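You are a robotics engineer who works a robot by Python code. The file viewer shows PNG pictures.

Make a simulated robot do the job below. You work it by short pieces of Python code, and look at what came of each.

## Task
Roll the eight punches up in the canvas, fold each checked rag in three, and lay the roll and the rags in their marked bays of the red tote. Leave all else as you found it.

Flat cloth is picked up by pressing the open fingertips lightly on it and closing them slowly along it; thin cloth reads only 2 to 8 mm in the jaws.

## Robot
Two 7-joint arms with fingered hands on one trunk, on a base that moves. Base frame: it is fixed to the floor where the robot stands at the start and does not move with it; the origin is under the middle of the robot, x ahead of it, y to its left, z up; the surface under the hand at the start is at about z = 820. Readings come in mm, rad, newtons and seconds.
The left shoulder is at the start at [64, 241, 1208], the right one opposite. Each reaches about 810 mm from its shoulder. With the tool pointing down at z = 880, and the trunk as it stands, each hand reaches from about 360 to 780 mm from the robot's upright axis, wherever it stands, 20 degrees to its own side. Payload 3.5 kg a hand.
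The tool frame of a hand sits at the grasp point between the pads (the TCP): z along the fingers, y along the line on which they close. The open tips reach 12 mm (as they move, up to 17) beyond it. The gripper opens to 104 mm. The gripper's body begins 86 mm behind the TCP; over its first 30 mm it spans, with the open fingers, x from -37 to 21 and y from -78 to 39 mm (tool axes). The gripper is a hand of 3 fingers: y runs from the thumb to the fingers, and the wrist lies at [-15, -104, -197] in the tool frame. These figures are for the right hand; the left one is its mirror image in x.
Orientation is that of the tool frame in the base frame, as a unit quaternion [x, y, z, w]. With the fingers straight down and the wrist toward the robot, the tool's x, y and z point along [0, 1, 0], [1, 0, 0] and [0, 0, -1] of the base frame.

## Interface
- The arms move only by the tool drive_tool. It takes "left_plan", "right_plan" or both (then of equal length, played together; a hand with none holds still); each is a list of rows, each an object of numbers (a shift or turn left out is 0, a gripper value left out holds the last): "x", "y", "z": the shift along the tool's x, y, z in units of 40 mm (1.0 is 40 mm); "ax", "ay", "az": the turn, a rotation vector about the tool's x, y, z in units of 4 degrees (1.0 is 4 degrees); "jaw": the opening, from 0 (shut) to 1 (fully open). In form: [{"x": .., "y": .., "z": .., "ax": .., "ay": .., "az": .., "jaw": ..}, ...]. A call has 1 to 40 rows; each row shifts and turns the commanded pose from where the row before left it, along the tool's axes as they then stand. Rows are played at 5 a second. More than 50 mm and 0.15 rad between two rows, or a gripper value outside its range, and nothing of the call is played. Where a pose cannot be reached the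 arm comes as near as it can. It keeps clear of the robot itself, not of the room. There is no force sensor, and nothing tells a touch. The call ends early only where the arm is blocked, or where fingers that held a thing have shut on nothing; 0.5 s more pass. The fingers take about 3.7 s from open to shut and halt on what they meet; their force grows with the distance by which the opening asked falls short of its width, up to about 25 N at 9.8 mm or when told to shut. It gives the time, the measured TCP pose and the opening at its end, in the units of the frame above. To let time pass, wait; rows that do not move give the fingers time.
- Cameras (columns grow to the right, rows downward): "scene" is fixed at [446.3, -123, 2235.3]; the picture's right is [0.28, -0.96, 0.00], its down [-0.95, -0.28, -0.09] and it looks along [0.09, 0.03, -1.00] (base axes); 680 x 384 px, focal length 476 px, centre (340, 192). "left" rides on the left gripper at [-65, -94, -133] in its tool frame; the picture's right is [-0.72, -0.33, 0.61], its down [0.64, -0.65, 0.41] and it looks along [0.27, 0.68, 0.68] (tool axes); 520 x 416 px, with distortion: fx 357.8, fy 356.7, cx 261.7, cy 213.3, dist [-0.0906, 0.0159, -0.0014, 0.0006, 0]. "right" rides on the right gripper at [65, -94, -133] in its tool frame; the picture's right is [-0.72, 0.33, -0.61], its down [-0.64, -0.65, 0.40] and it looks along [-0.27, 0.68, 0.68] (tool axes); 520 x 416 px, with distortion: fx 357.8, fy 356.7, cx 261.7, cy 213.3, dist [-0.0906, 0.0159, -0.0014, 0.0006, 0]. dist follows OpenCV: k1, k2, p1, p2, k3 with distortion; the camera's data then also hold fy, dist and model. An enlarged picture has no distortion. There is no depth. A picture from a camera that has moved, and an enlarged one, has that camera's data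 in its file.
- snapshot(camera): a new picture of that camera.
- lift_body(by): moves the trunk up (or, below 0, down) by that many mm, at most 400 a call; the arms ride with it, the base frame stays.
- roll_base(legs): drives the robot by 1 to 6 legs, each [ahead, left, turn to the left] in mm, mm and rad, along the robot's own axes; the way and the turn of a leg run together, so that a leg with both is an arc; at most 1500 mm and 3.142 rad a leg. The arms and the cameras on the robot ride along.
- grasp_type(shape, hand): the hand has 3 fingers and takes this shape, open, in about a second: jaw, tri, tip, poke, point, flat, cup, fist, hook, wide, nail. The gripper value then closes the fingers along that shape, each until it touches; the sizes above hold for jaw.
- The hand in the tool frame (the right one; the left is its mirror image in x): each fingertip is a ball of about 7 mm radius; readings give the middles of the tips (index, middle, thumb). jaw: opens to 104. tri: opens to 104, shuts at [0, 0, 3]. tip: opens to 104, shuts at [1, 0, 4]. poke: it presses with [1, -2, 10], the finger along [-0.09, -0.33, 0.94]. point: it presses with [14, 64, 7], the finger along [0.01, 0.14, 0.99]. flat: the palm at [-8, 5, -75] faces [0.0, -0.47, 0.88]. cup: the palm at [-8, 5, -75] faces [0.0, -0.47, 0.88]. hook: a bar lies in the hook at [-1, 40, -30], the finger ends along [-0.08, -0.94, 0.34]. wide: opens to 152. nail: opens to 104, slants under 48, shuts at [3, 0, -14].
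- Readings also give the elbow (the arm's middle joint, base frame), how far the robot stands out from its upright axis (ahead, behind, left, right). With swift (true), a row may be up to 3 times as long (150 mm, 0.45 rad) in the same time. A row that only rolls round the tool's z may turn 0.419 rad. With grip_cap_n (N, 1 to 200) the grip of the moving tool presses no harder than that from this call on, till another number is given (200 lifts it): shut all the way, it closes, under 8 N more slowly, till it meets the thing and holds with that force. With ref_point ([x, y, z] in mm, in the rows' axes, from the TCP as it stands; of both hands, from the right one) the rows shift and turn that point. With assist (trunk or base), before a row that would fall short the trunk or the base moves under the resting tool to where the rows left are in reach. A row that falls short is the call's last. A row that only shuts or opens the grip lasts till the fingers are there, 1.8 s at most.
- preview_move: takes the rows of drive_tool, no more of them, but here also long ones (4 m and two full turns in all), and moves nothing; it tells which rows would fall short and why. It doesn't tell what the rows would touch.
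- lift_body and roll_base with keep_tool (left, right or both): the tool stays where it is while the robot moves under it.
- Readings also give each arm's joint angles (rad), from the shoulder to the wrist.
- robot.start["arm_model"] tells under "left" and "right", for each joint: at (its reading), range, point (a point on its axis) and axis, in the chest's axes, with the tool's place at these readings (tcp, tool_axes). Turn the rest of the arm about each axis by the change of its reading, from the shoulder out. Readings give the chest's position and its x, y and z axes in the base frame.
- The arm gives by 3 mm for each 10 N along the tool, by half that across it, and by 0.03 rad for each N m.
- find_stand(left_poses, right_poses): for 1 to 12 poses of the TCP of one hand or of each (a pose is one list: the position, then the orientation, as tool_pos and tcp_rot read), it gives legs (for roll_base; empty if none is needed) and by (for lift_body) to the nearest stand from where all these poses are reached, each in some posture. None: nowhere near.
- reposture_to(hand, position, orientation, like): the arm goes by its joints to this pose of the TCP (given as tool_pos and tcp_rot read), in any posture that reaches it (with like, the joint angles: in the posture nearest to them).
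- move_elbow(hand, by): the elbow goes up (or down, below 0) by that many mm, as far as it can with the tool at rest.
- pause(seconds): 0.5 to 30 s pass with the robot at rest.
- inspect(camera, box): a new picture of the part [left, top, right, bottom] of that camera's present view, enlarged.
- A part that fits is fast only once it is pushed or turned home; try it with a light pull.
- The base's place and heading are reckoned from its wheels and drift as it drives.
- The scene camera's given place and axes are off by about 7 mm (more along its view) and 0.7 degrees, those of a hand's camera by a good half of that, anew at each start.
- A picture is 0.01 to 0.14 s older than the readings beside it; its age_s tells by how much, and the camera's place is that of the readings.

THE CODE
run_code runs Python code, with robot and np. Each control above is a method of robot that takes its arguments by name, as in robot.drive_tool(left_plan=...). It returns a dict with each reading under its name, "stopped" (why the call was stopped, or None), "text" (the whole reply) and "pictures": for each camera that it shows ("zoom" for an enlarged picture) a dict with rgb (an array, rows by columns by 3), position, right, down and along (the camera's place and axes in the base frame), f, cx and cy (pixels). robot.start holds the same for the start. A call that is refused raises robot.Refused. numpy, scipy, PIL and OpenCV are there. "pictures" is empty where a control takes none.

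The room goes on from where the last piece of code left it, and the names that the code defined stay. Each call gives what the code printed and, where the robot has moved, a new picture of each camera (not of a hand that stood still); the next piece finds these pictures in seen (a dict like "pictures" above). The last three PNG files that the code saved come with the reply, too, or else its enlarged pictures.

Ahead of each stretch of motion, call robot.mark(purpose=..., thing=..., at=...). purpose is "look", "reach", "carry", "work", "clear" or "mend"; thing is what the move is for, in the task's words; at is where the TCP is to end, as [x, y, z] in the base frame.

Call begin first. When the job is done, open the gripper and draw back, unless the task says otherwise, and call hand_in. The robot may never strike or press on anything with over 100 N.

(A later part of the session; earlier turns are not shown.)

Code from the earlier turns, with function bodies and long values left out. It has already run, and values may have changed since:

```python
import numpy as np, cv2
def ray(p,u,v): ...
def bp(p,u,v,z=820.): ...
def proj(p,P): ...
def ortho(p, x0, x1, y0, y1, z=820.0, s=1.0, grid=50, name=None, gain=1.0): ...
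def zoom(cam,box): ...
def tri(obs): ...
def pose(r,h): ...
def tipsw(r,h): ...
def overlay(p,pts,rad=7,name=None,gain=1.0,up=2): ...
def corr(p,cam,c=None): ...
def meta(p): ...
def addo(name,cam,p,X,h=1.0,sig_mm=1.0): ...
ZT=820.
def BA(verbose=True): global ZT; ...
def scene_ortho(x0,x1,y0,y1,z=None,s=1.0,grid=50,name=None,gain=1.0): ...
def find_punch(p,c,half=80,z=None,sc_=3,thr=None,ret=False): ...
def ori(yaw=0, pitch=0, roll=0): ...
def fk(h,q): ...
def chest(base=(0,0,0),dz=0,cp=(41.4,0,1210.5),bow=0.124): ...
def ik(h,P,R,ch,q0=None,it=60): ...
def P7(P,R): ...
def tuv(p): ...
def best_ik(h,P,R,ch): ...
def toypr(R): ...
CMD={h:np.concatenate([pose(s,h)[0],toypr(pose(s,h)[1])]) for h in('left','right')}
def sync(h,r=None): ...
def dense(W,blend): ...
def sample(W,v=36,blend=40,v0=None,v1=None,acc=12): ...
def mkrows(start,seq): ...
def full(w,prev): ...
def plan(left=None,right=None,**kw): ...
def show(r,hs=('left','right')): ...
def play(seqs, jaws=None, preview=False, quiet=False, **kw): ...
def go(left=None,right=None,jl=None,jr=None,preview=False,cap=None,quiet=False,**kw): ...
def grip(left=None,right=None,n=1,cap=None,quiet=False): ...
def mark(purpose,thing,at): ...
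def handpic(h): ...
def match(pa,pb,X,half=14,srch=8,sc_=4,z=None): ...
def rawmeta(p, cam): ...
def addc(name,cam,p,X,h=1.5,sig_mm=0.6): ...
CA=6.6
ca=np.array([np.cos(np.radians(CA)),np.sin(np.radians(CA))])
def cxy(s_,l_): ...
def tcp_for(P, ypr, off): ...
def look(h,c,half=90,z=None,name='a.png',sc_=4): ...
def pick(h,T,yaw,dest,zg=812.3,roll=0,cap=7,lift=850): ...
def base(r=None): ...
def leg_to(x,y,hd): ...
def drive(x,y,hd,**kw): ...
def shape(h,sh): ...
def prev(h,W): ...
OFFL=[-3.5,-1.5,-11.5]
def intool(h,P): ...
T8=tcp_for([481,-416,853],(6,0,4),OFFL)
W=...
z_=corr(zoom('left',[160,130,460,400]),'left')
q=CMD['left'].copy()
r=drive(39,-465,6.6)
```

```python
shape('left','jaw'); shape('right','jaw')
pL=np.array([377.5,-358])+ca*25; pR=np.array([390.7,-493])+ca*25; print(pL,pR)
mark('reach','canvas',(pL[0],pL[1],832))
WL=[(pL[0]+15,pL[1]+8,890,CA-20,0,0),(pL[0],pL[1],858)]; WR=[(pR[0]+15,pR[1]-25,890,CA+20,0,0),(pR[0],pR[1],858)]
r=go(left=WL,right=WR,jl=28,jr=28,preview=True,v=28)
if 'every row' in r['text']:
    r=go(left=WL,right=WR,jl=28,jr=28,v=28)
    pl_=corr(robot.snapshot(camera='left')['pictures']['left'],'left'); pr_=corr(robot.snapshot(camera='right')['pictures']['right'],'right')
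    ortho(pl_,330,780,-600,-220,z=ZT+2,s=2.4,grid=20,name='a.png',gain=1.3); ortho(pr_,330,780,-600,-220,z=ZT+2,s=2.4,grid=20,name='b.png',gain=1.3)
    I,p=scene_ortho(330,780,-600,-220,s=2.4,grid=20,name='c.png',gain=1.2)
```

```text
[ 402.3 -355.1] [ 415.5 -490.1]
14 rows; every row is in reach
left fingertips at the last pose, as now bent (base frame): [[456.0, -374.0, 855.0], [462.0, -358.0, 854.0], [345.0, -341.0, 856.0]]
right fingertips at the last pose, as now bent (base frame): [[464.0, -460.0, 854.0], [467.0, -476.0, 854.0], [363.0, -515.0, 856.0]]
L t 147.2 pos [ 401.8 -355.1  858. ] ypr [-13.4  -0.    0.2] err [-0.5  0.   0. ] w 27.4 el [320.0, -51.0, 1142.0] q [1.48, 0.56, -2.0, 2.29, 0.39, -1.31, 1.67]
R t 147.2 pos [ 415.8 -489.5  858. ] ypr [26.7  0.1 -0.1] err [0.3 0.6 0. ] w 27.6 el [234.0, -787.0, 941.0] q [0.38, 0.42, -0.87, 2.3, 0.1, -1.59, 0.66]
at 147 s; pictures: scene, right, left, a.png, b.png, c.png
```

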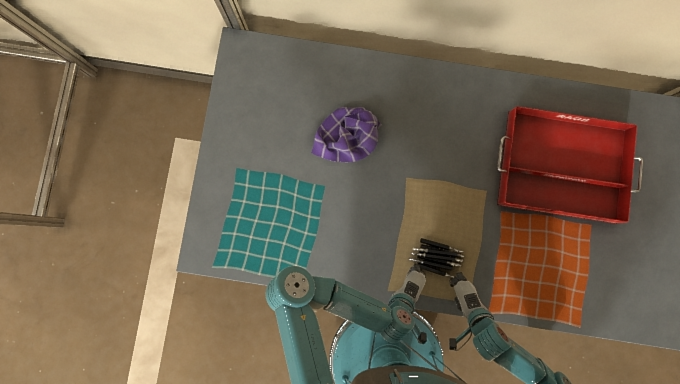

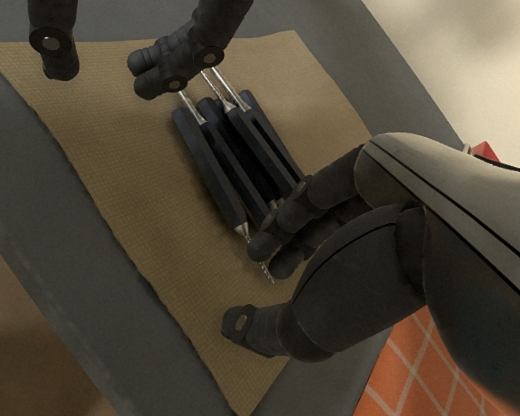

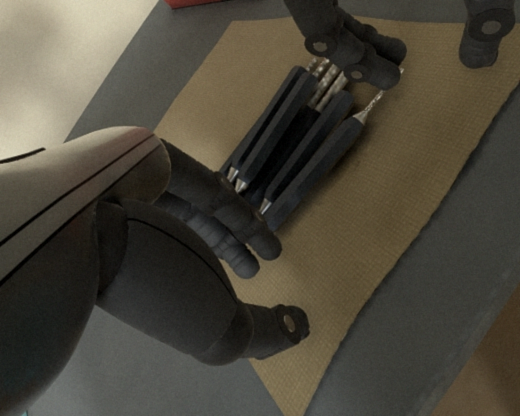

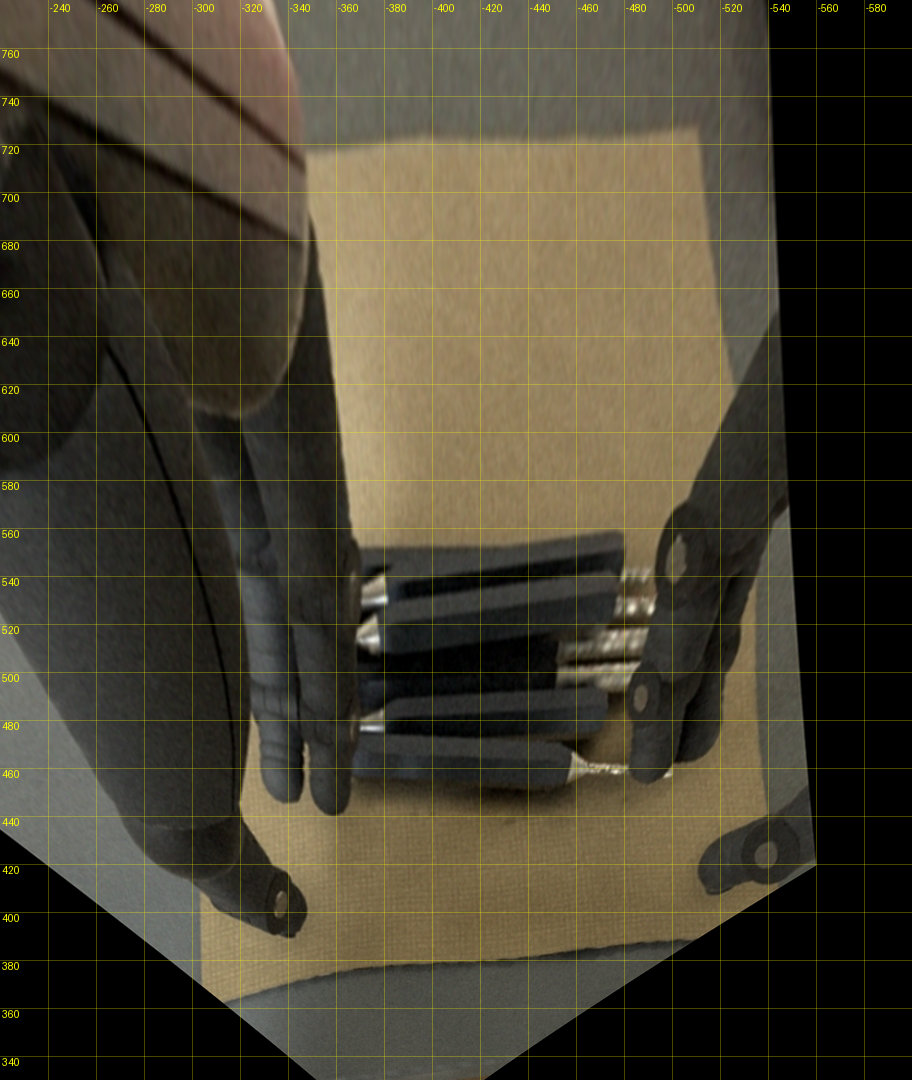

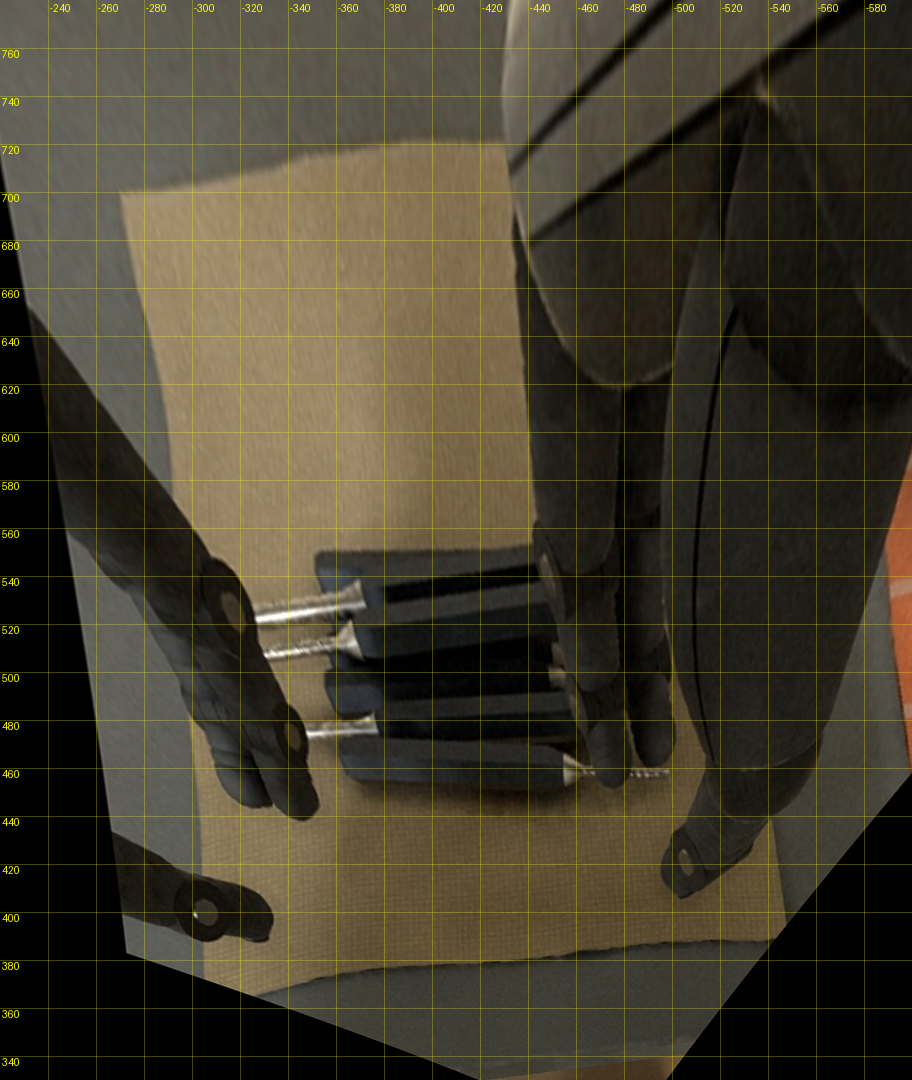

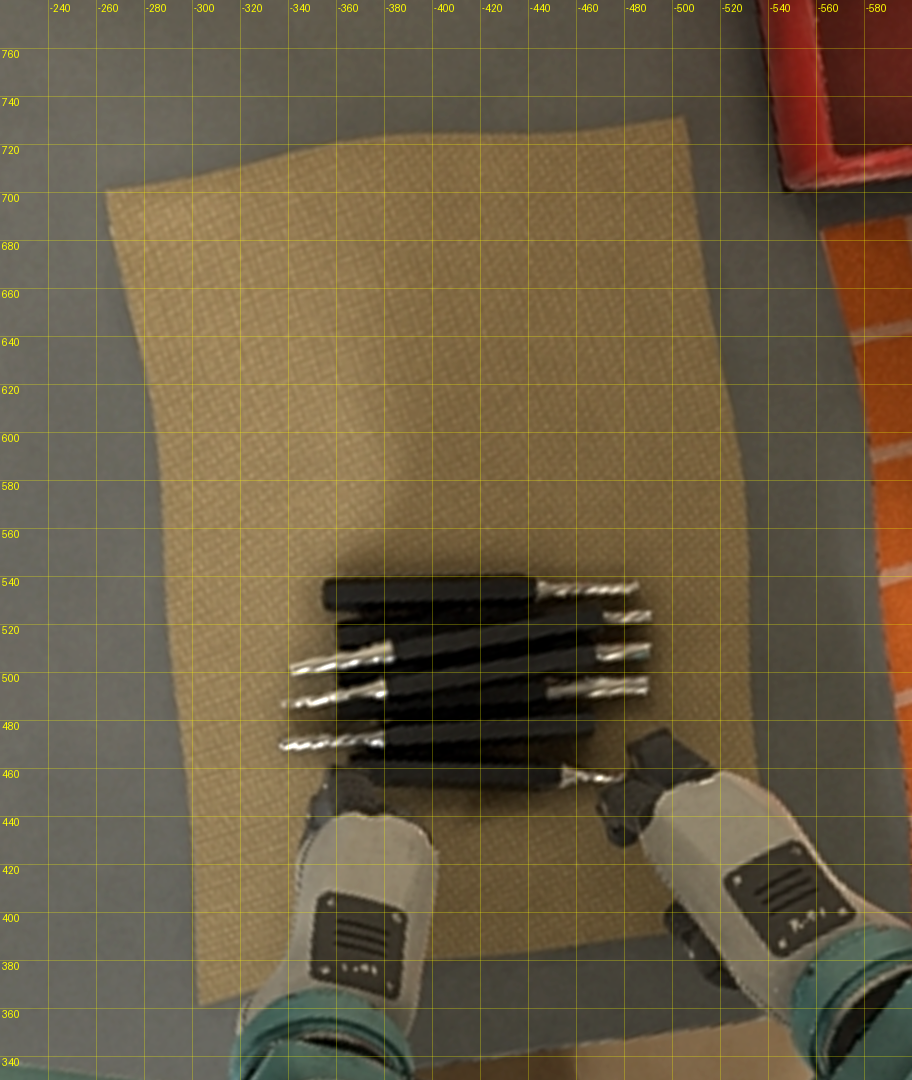

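```python
def pinch(hs,w0,keep,step=4.0,cap=200,extra=2):
    # close from w0 to 0; keep[h]=+1 keeps the fingers still, -1 the thumb, 0 the middle
    ws=list(np.arange(w0-step,3,-step))+[0]; n=len(ws); seqs={}; jaws={}
    for h in hs:
        yh=ori(*CMD[h][3:]).apply([0,1,0]); yh[2]=0; yh/=np.linalg.norm(yh)
        S=[]
        for w in ws:
            q=CMD[h].copy(); q[:3]+=yh*keep[h]*(w0-max(w,3))/2; S.append(q)
        S+=[S[-1]]*extra; seqs[h]=np.array(S); jaws[h]={i:w for i,w in enumerate(ws)}
    r=play(seqs,jaws,grip_cap_n=cap)
    for h in hs: print(r[h+'_fingertips'])
    return r
r=go(left=[(399.5,-355,842),(399.5,-355,831.5)],right=[(412.5,-490,842),(412.5,-490,832)],v=12,v1=3,blend=5)
print(r['left_fingertips'],r['right_fingertips'])
mark('work','canvas',(540,-345,850))
r=pinch(['left','right'],28,{'left':1,'right':1})
zl_=zoom('left',[150,150,450,416]); zr_=zoom('right',[70,150,370,416])
```

```text
L t 148.2 pos [ 399.3 -354.9  833.2] ypr [-13.4  -0.    0.2] err [-0.2  0.1  1.7] w 27.4 el [316.0, -53.0, 1125.0] q [1.42, 0.55, -2.02, 2.24, 0.32, -1.29, 1.68]
R t 148.2 pos [ 412.5 -489.9  832.5] ypr [26.7  0.1 -0.1] err [0.  0.1 0.5] w 27.6 el [221.0, -793.0, 938.0] q [0.34, 0.44, -0.89, 2.25, 0.06, -1.5, 0.67]
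[[-5.8, 20.6, 4.3], [11.1, 20.9, 4.8], [0.4, -22.6, 3.0]] [[5.8, 21.0, 3.9], [-11.0, 21.5, 4.4], [-0.2, -21.1, 3.1]]
L t 155.3 pos [ 411.4 -358.   832.8] ypr [-13.4  -0.    0.2] err [-0.3 -0.1  1.3] w 0.0 el [318.0, -56.9, 1126.0] q [1.42, 0.54, -2.0, 2.2, 0.34, -1.26, 1.66]
R t 155.3 pos [ 423.5 -485.1  832.2] ypr [26.7  0.1 -0.1] err [-0.2 -0.7  0.2] w 0.0 el [228.0, -787.0, 938.0] q [0.36, 0.42, -0.88, 2.21, 0.08, -1.49, 0.66]
[[-7.3, 1.5, 4.0], [9.9, 0.4, 3.3], [0.9, -2.0, 3.3]]
[[8.4, 0.0, 2.7], [-10.0, 0.3, 4.1], [-0.4, 7.3, 1.1]]
at 155 s; pictures: scene, right, left, 260_zoom.png, 261_zoom.png
```

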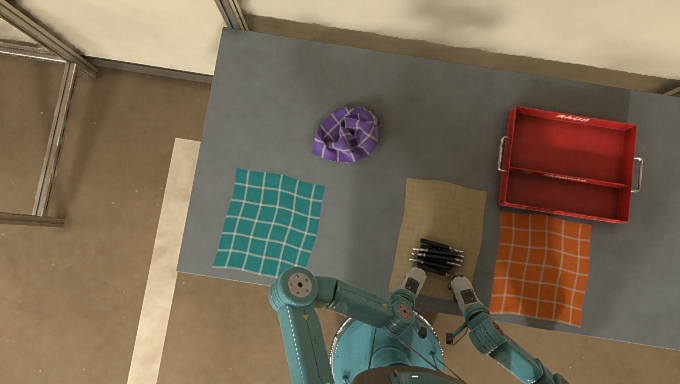

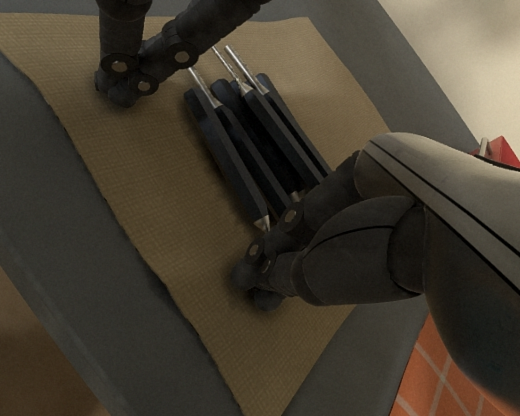

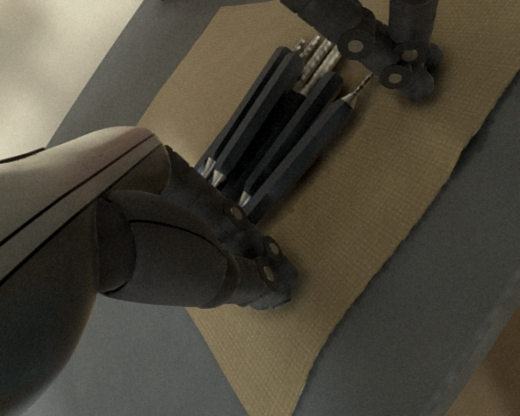

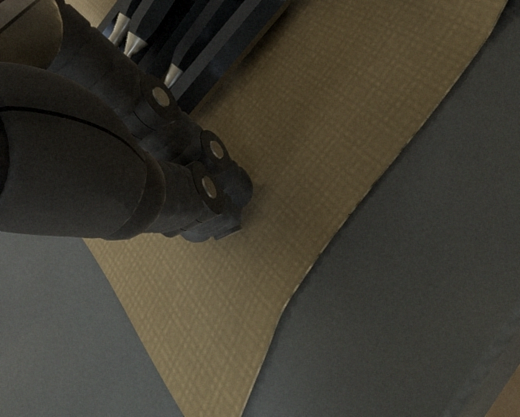

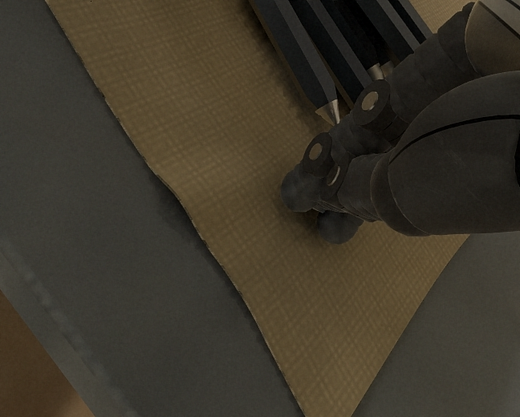

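```python
mark('mend','canvas',(405,-355,829))
W0=40
tL=np.array([373.5,-350])+ca*5; tR=np.array([388,-499])+ca*5
def yh(h,yaw=None):
    y=np.radians(CMD[h][3] if yaw is None else yaw); return np.array([np.cos(y),np.sin(y)])
pL=tL+yh('left')*(W0/2+8); pR=tR+yh('right')*(W0/2+8); print(pL,pR)
go(left=[(411,-358,840)],right=[(423.5,-485,840)],v=10,quiet=True)
grip(left=W0,right=W0,quiet=True)
r=go(left=[(*pL,839),(*pL,828.5)],right=[(*pR,839),(*pR,828.5)],v=12,v1=3,blend=5)
print(r['left_fingertips'],r['right_fingertips'])
def close_part(hs,w0,w1,keep,n,**kw):
    seqs={};jaws={}
    for h in hs:
        S=[]
        for k in range(1,n+1):
            q=CMD[h].copy(); q[:2]+=yh(h)*keep[h]*(w0-w1)/2*k/n; S.append(q)
        seqs[h]=np.array(S); jaws[h]={k:w0+(w1-w0)*(k+1)/n for k in range(n)}
    r=play(seqs,jaws,**kw)
    for h in hs: print(r[h+'_fingertips'])
    return r
mark('work','canvas',(540,-345,850))
r=close_part(['left','right'],W0,16,{'left':1,'right':1},4)
zl_=zoom('left',[150,150,450,416]); zr_=zoom('right',[70,150,370,416])
```

```text
[ 405.7 -355.9] [ 418.  -485.9]
L t 158.8 pos [ 405.5 -356.4  832.7] ypr [-13.4   0.2   0.1] err [-0.2 -0.5  4.2] w 40.6 el [318.0, -55.0, 1126.0] q [1.42, 0.54, -2.02, 2.22, 0.33, -1.27, 1.68]
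R t 158.8 pos [ 418.6 -485.5  831.9] ypr [26.7  0.1  0.1] err [0.6 0.4 3.4] w 40.8 el [225.0, -788.0, 938.0] q [0.35, 0.42, -0.88, 2.22, 0.07, -1.49, 0.66]
[[-5.6, 27.4, 4.0], [11.1, 27.3, 4.1], [0.7, -28.4, 2.7]] [[5.8, 26.7, 4.7], [-10.8, 26.2, 2.9], [0.5, -28.4, 3.3]]
L t 160.2 pos [ 417.3 -359.4  831.6] ypr [-13.4   0.2   0.1] err [-0.1 -0.7  3.1] w 14.8 el [320.0, -59.0, 1127.0] q [1.43, 0.53, -2.01, 2.18, 0.35, -1.25, 1.66]
R t 160.2 pos [ 428.5 -480.4  830.1] ypr [26.7  0.2 -0. ] err [-0.2  0.1  1.6] w 14.6 el [231.0, -782.0, 937.0] q [0.37, 0.4, -0.88, 2.18, 0.08, -1.48, 0.65]
[[-6.2, 11.5, 3.1], [10.3, 14.3, 2.5], [-0.5, -11.3, 1.7]]
[[6.1, 11.2, 1.9], [-11.3, 10.6, 2.2], [1.3, -2.1, -2.6]]
at 160 s; pictures: scene, right, left, 267_zoom.png, 268_zoom.png
```

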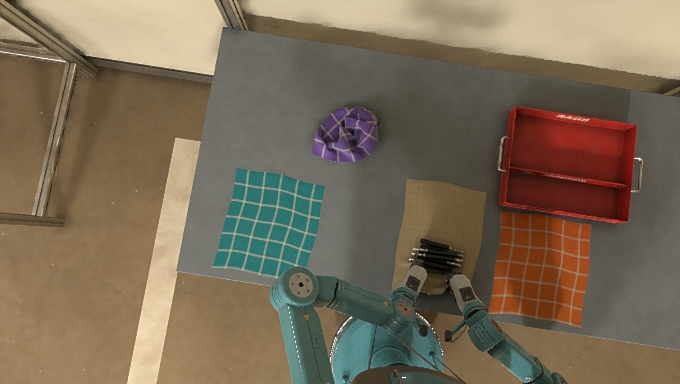

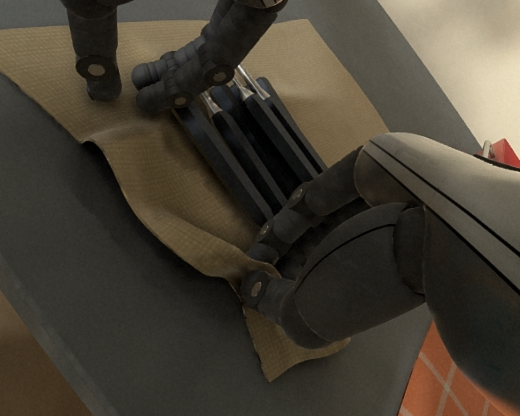

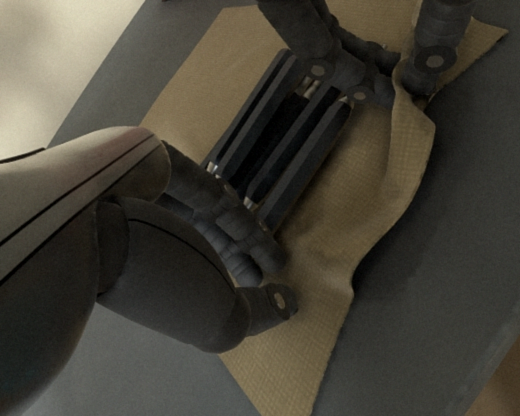

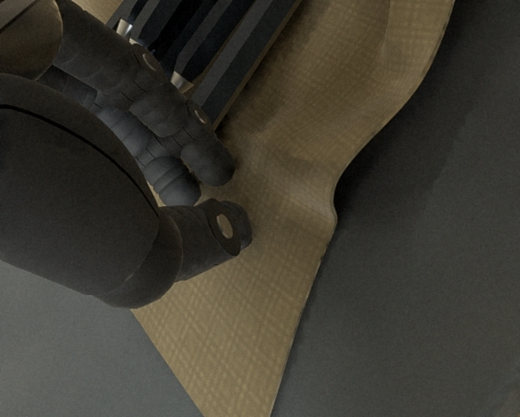

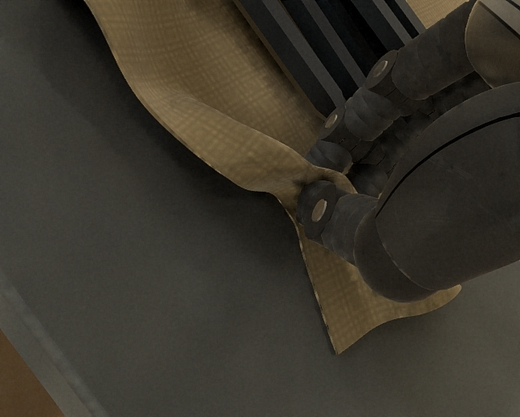

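```python
qL=CMD['left'].copy(); qR=CMD['right'].copy()
def dq(q,dx=0,dy=0,dz=0,yaw=0,pitch=0,roll=0): return q+np.array([dx,dy,dz,yaw,pitch,roll],float)
r=play({'right':np.array([dq(qR,dz=1.5)]*2),'left':np.array([dq(qL,dz=8),dq(qL,dz=14)])},{'right':{0:0},'left':{1:44}},grip_cap_n=15)
print(r['right_fingertips'])
r=go(right=[(432,-480,850)],left=[(402,-355,852)],v=8)
print(r['right_fingertips'])
zl_=zoom('left',[150,30,520,416]); zr_=zoom('right',[0,60,370,416])
```

```text
R t 161.9 pos [ 428.9 -480.1  830.6] ypr [26.7  0.1 -0.1] err [0.2 0.4 0.6] w 8.8 el [231.0, -781.0, 938.0] q [0.37, 0.4, -0.88, 2.18, 0.08, -1.48, 0.65]
L t 161.9 pos [ 416.9 -358.3  843.1] ypr [-13.4   0.1   0.1] err [-0.5  0.4  0.6] w 44.0 el [322.0, -57.0, 1137.0] q [1.46, 0.53, -2.0, 2.21, 0.38, -1.26, 1.66]
[[6.1, 7.5, 1.4], [-11.2, 8.2, 1.5], [1.9, -5.1, 1.0]]
L t 163.0 pos [ 402.1 -355.   852.6] ypr [-13.4   0.1   0.1] err [0.1 0.  0.6] w 44.4 el [319.0, -51.0, 1138.0] q [1.47, 0.56, -2.0, 2.28, 0.38, -1.31, 1.67]
R t 163.0 pos [ 432.5 -479.7  850.5] ypr [26.7  0.1 -0.1] err [0.5 0.3 0.5] w 8.2 el [240.0, -776.0, 940.0] q [0.41, 0.38, -0.86, 2.22, 0.11, -1.55, 0.64]
[[6.7, 7.6, 3.2], [-11.2, 8.2, 1.5], [-0.5, -4.3, 1.0]]
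at 163 s; pictures: scene, right, left, 272_zoom.png, 273_zoom.png
```

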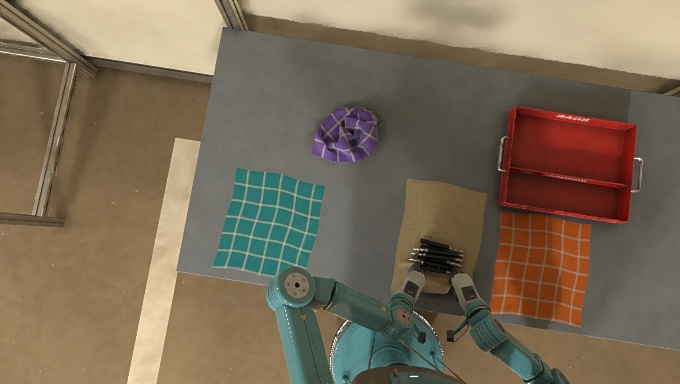

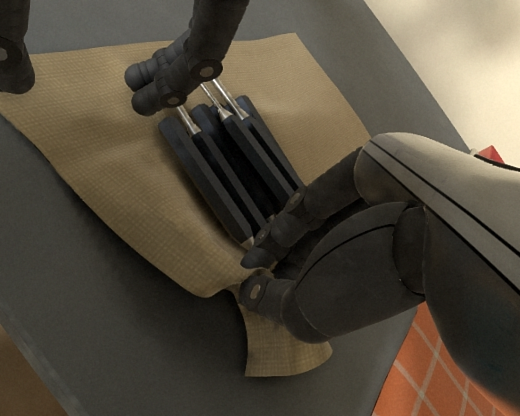

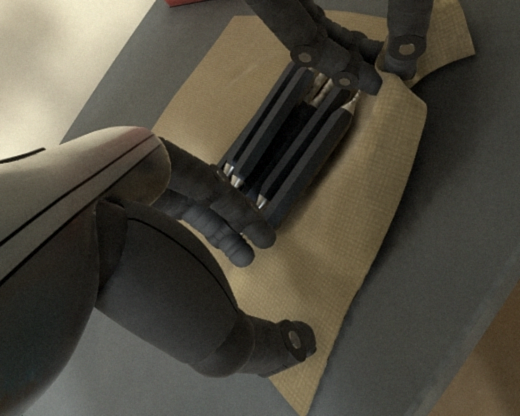

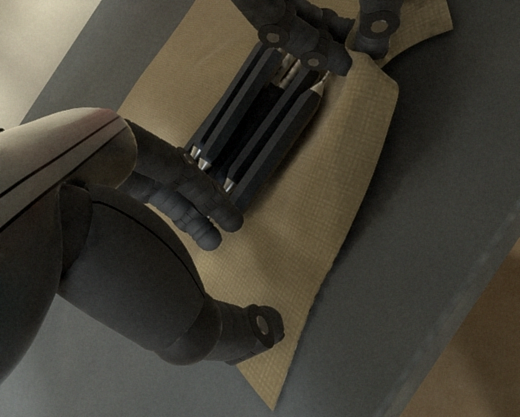

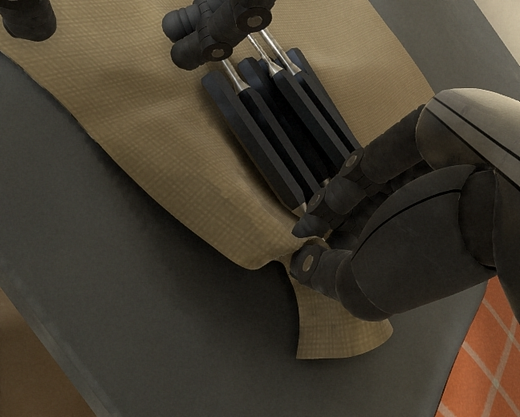

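```python
I,psc=scene_ortho(330,600,-580,-260,z=ZT+12,s=3.5,grid=10,name='c.png',gain=1.3)
pl_=corr(robot.snapshot(camera='left')['pictures']['left'],'left'); pr_=corr(robot.snapshot(camera='right')['pictures']['right'],'right')
ortho(pl_,330,600,-580,-260,z=ZT+1,s=3.5,grid=10,name='a.png',gain=1.5); ortho(pr_,330,600,-580,-260,z=ZT+1,s=3.5,grid=10,name='b.png',gain=1.5)
print(pl_['position'],pr_['position'])
```

```text
[ 296.6 -395.5  984.9] [ 314.8 -463.1  987.4]
at 163 s; pictures: c.png, a.png, b.png
```

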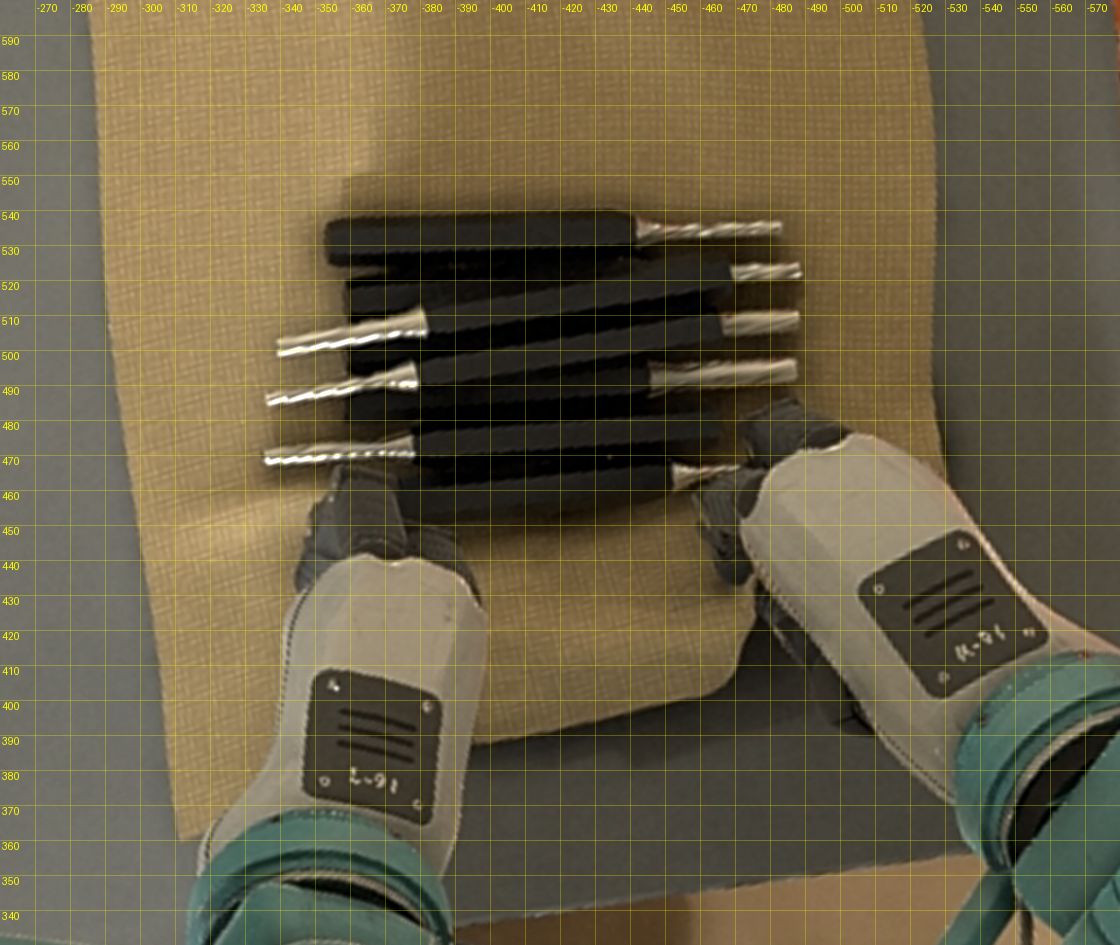

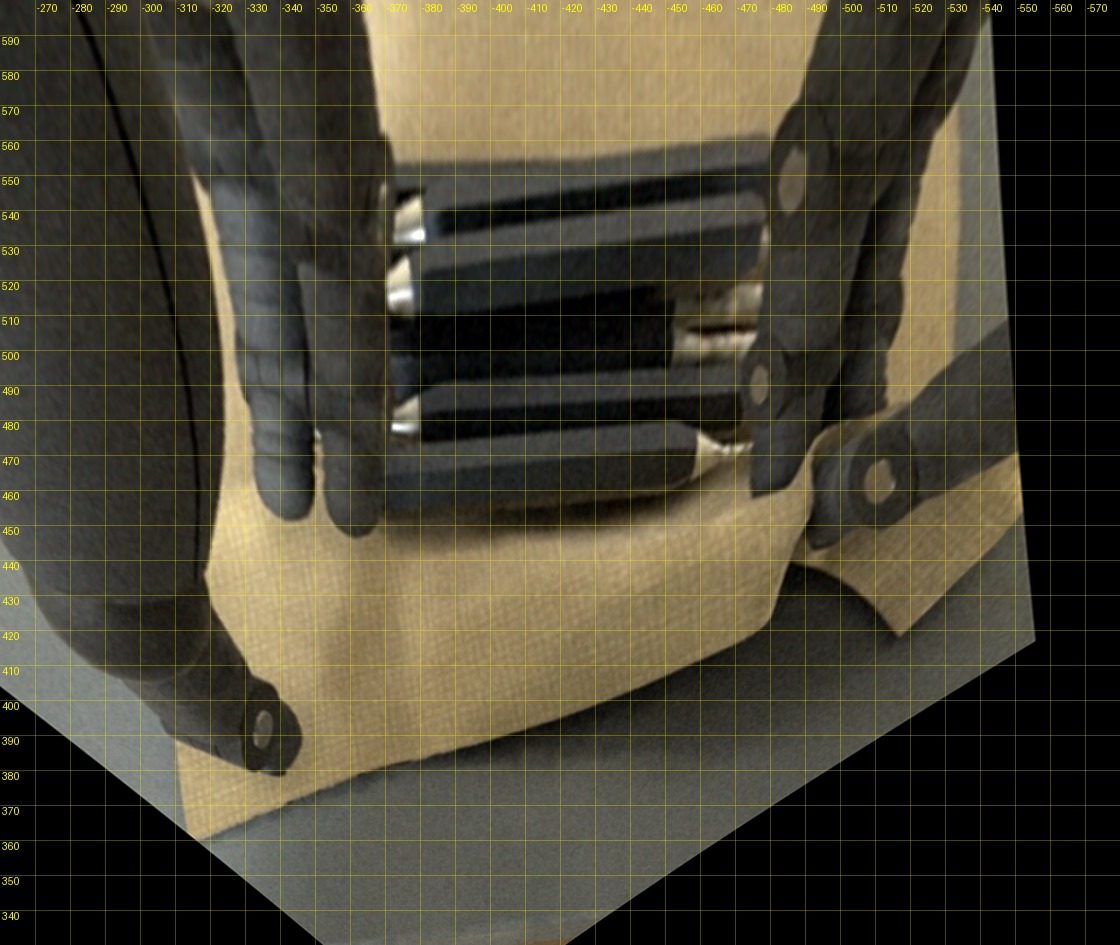

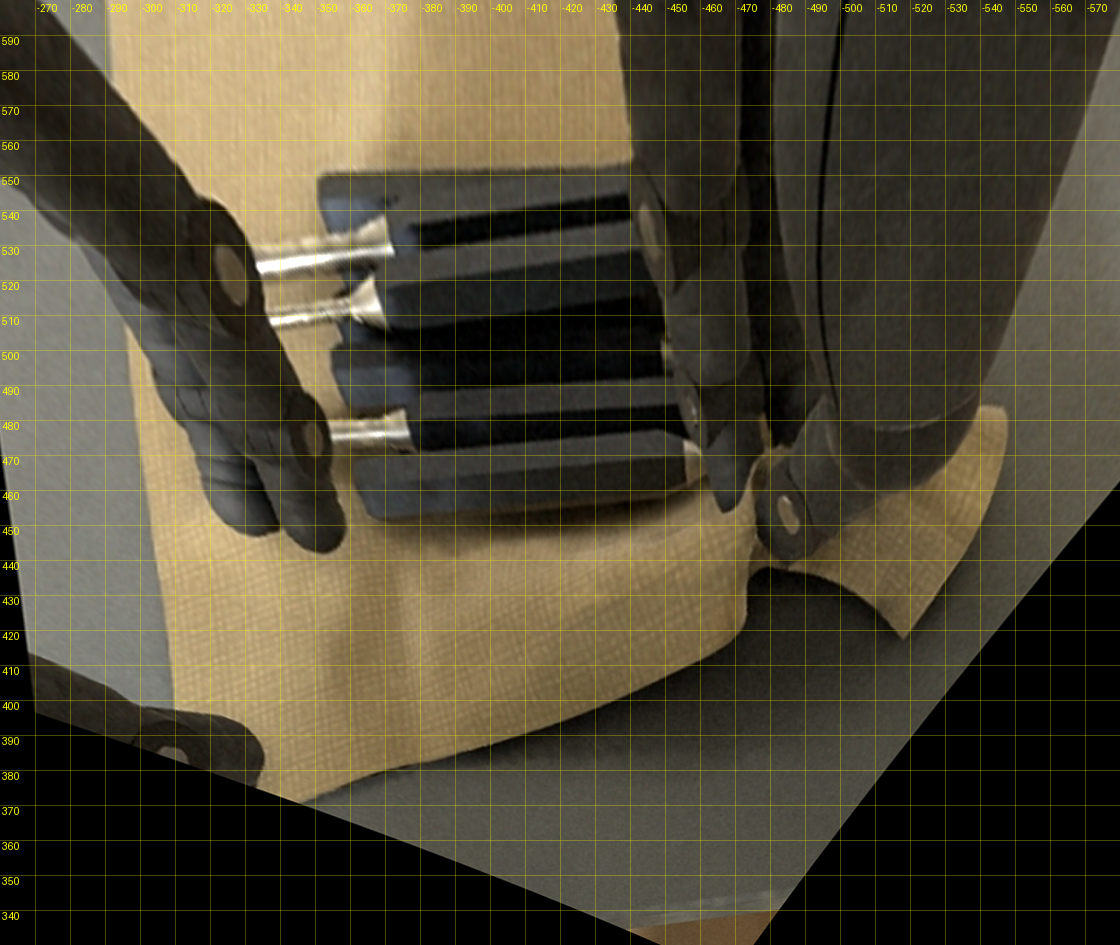

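```python
mark('reach','canvas',(392,-372,832))
r=go(right=[(440,-480,870,31.6,0,0)],left=[(388,-372,850,-15,0,0)],jl=58,v=8)
print(r['right_fingertips'])
def views(x0,x1,y0,y1,zs=None,zh=None,s=3.0,grid=10,g=1.4,hands=('left','right')):
    global pl_,pr_,psc
    I,psc=scene_ortho(x0,x1,y0,y1,z=zs,s=s,grid=grid,name='c.png',gain=g*0.9)
    zh=ZT+1 if zh is None else zh
    pl_=corr(robot.snapshot(camera='left')['pictures']['left'],'left'); pr_=corr(robot.snapshot(camera='right')['pictures']['right'],'right')
    if 'left' in hands: ortho(pl_,x0,x1,y0,y1,z=zh,s=s,grid=grid,name='a.png',gain=g)
    if 'right' in hands: ortho(pr_,x0,x1,y0,y1,z=zh,s=s,grid=grid,name='b.png',gain=g)
    print(pl_['position'],pr_['position'])
views(330,600,-580,-260,zs=ZT+12)
```

```text
L t 164.1 pos [ 388.  -372.1  850. ] ypr [-15.    0.1   0.2] err [ 0.  -0.1  0. ] w 56.2 el [325.0, -66.0, 1128.0] q [1.44, 0.5, -2.0, 2.29, 0.36, -1.36, 1.69]
R t 164.1 pos [ 439.9 -479.7  870. ] ypr [31.5  0.1 -0.2] err [-0.1  0.3  0. ] w 7.6 el [259.0, -781.0, 949.0] q [0.48, 0.4, -0.84, 2.23, 0.23, -1.56, 0.58]
[[6.7, 7.6, 3.2], [-11.4, 6.8, 1.9], [-0.5, -4.3, 1.0]]
[ 281.3 -409.9  982.3] [ 321.1 -473.  1006.6]
at 164 s; pictures: scene, right, left, c.png, a.png, b.png
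```

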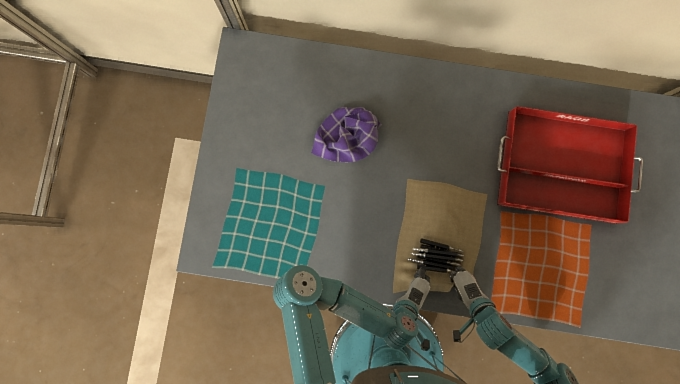

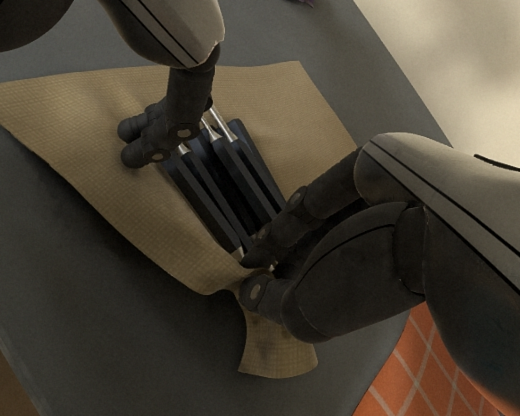

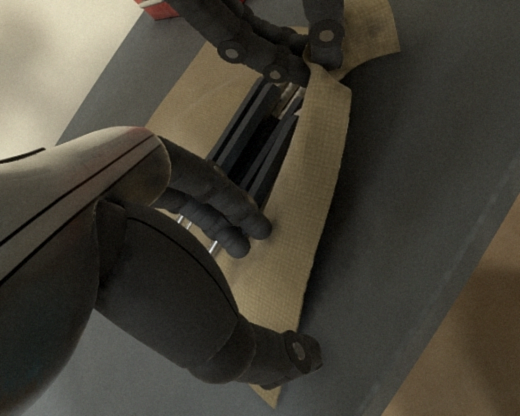

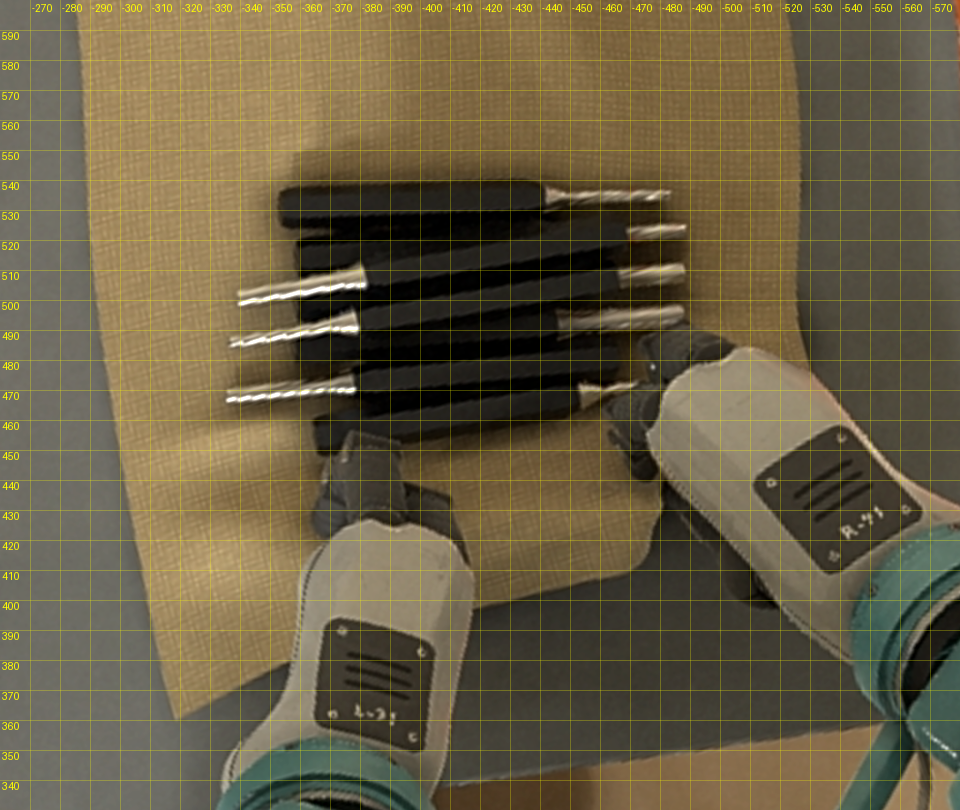

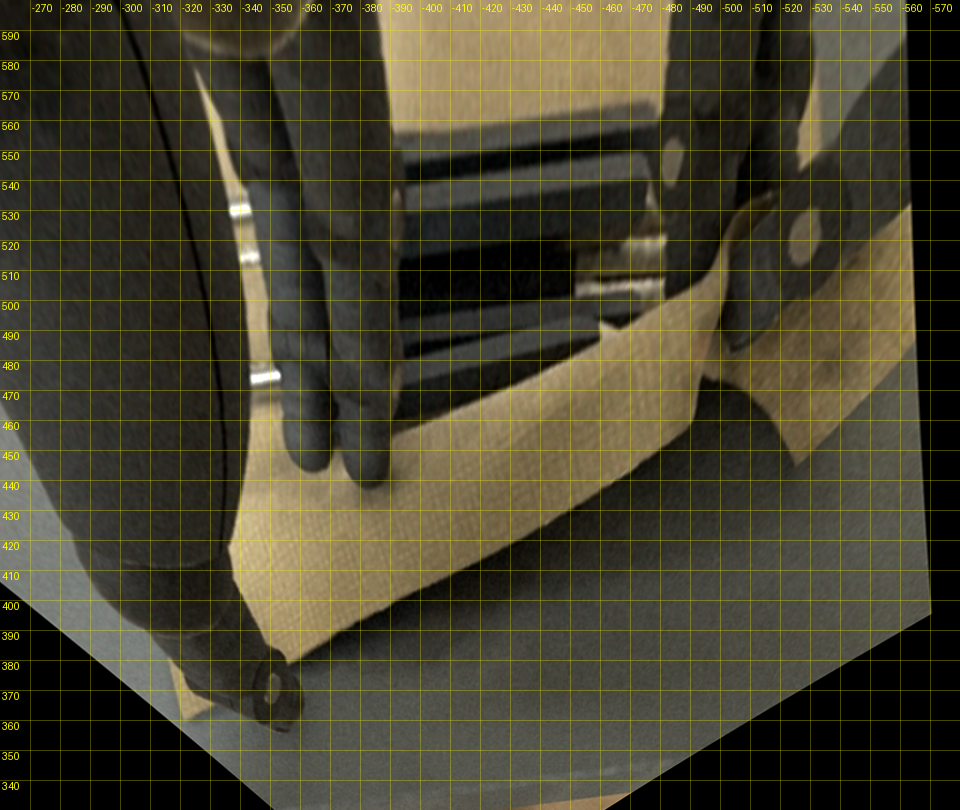

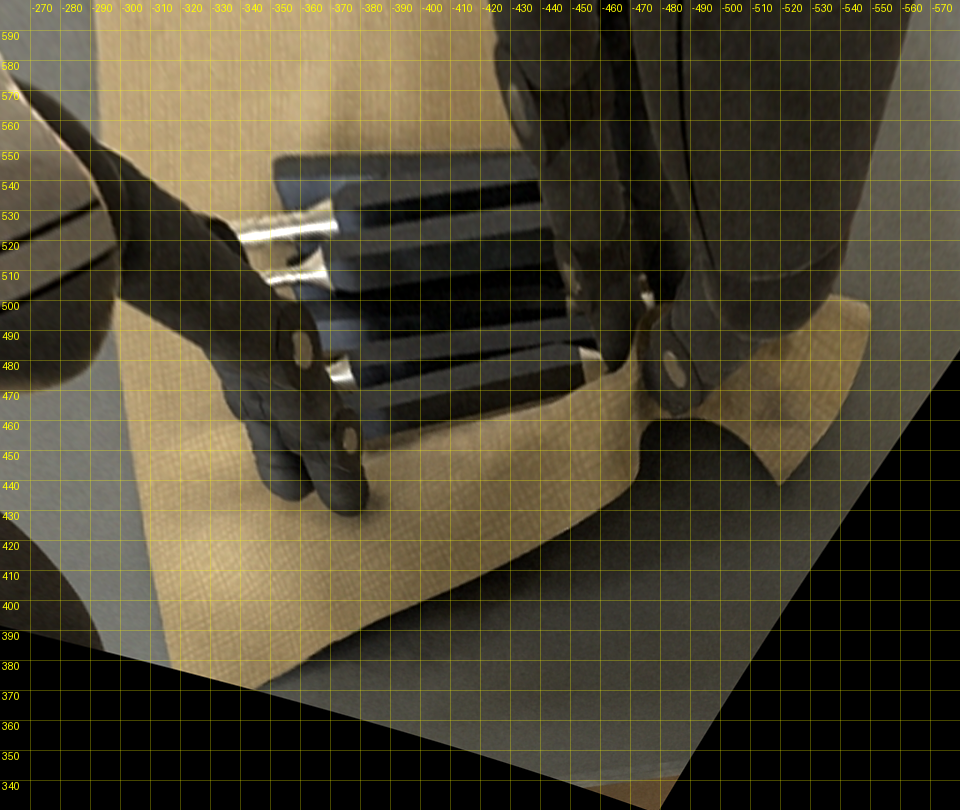

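```python
yp=(-11,20,0)
A=tcp_for([358,-373,830.2],yp,[0,-30,3]); B=tcp_for([392,-380,830.2],yp,[0,-30,3]); print(A,B)
W=[(*A,*yp),(*B,*yp)]
r=go(left=W,jl=44,v=10,blend=6,preview=True)
if 'every row' in r['text']:
    r=go(left=W,jl=44,v=10,blend=6)
    print(r['left_fingertips'])
    zl_=zoom('left',[150,100,450,416]); zr_=zoom('right',[0,60,300,330])
```

```text
[ 384.7 -378.2  843.3] [ 418.7 -385.2  843.3]
14 rows; every row is in reach
left fingertips at the last pose, as now bent (base frame): [[452.0, -397.0, 852.0], [455.0, -381.0, 852.0], [386.0, -377.0, 828.0]]
L t 167.6 pos [ 419.3 -384.6  843.9] ypr [-10.8  19.9   0.1] err [0.6 0.6 0.6] w 44.4 el [317.0, -81.0, 1086.0] q [1.29, 0.45, -2.1, 2.23, -0.16, -1.52, 1.86]
[[-6.4, 28.9, 4.1], [11.2, 29.6, 3.9], [-0.1, -30.2, 3.0]]
at 168 s; pictures: scene, left, 285_zoom.png, 286_zoom.png
```

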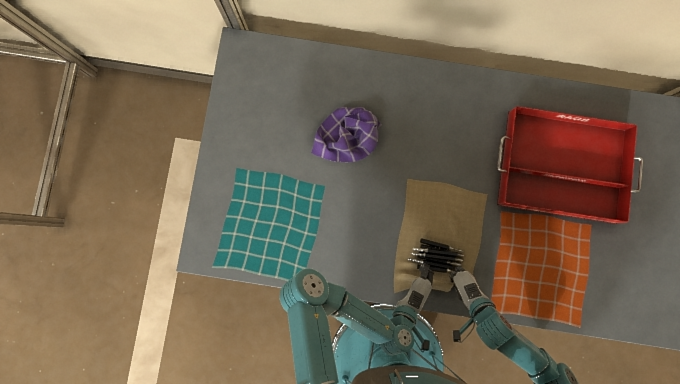

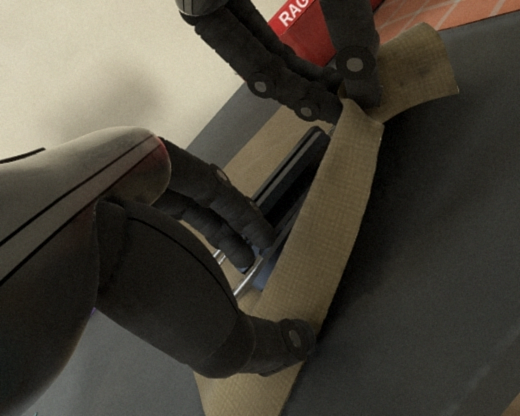

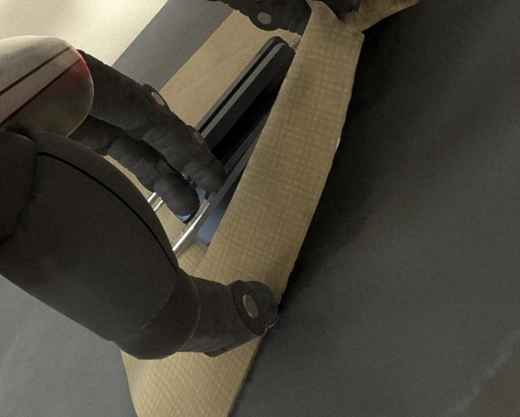

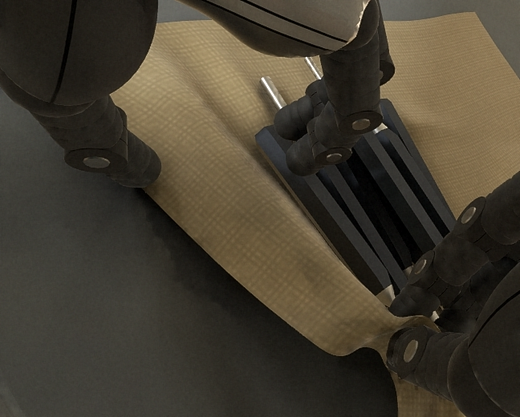

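```python
mark('work','canvas',(540,-375,850))
q0=CMD['left'].copy(); q1=np.array([427,-386.5,835,-11,6,0.]); n=7
S=np.array([q0+(q1-q0)*min(1,(k+1)/6) for k in range(n)]+[q1])
r=play({'left':S},{'left':{k:max(0,44-6.3*(k+1)) for k in range(n)}},grip_cap_n=15)
print(r['left_fingertips'])
zl_=zoom('left',[150,100,450,416]); zr_=zoom('right',[0,60,300,330])
```

```text
L t 170.1 pos [ 426.9 -386.8  835.6] ypr [-11.    6.1  -0.1] err [-0.1 -0.3  0.6] w 6.0 el [329.0, -84.0, 1111.0] q [1.38, 0.44, -2.0, 2.15, 0.23, -1.36, 1.75]
[[-6.1, 7.2, 3.2], [10.1, 5.8, 1.9], [0.2, -6.3, 0.9]]
at 170 s; pictures: scene, left, 289_zoom.png, 290_zoom.png
```

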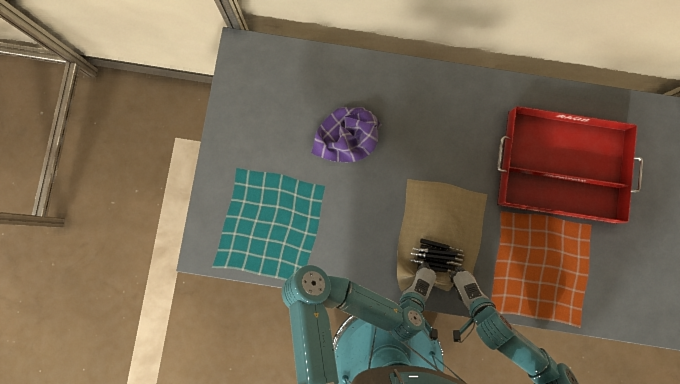

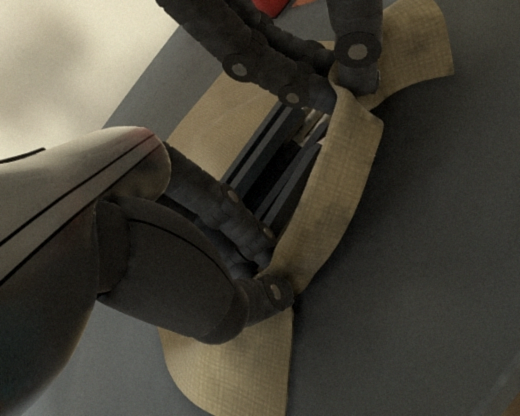

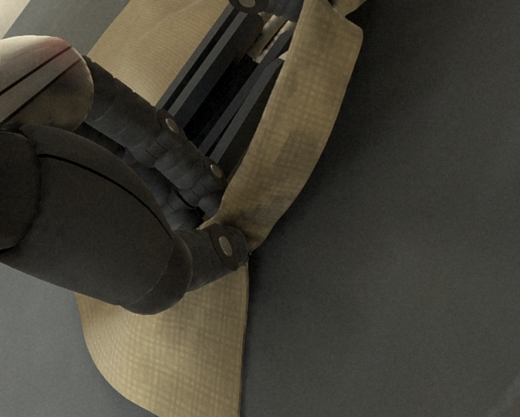

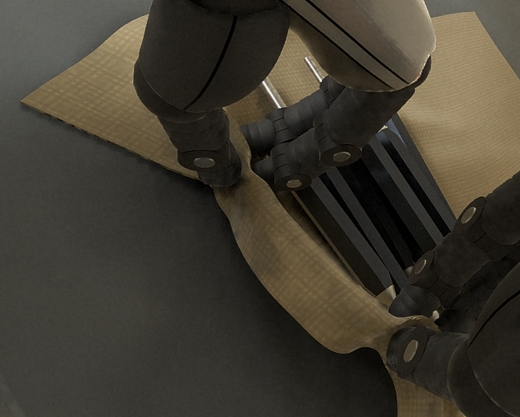

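```python
def cs(s_,l_,z,*ypr): return (*cxy(s_,l_),z,*ypr)
r=go(left=[cs(60,35,856,-16,0,0),cs(80,35,884)],right=[cs(56,-61,874,31.6,0,0),cs(78,-61,896)],v=7,blend=15)
print(r['left_fingertips'],r['right_fingertips'])
I,psc=scene_ortho(380,650,-580,-260,z=ZT+12,s=3,grid=10,name='c.png',gain=1.3)
zl_=zoom('left',[120,0,520,416]); zr_=zoom('right',[0,0,400,416])
```

```text
L t 172.6 pos [ 457.8 -381.4  884.4] ypr [-15.8   0.1   0.2] err [0.4 0.1 0.4] w 4.0 el [339.0, -73.0, 1166.0] q [1.57, 0.47, -1.91, 2.11, 0.58, -1.2, 1.54]
R t 172.6 pos [ 466.8 -477.3  895.8] ypr [31.5  0.1 -0.1] err [ 0.3 -0.2 -0.2] w 7.6 el [284.0, -769.0, 960.0] q [0.57, 0.37, -0.79, 2.19, 0.31, -1.61, 0.55]
[[-6.0, 7.6, 2.8], [10.1, 5.8, 1.9], [0.2, -6.3, 0.9]] [[6.7, 7.6, 3.2], [-11.4, 6.8, 1.9], [-0.5, -4.3, 1.0]]
at 173 s; pictures: scene, right, left, c.png
```

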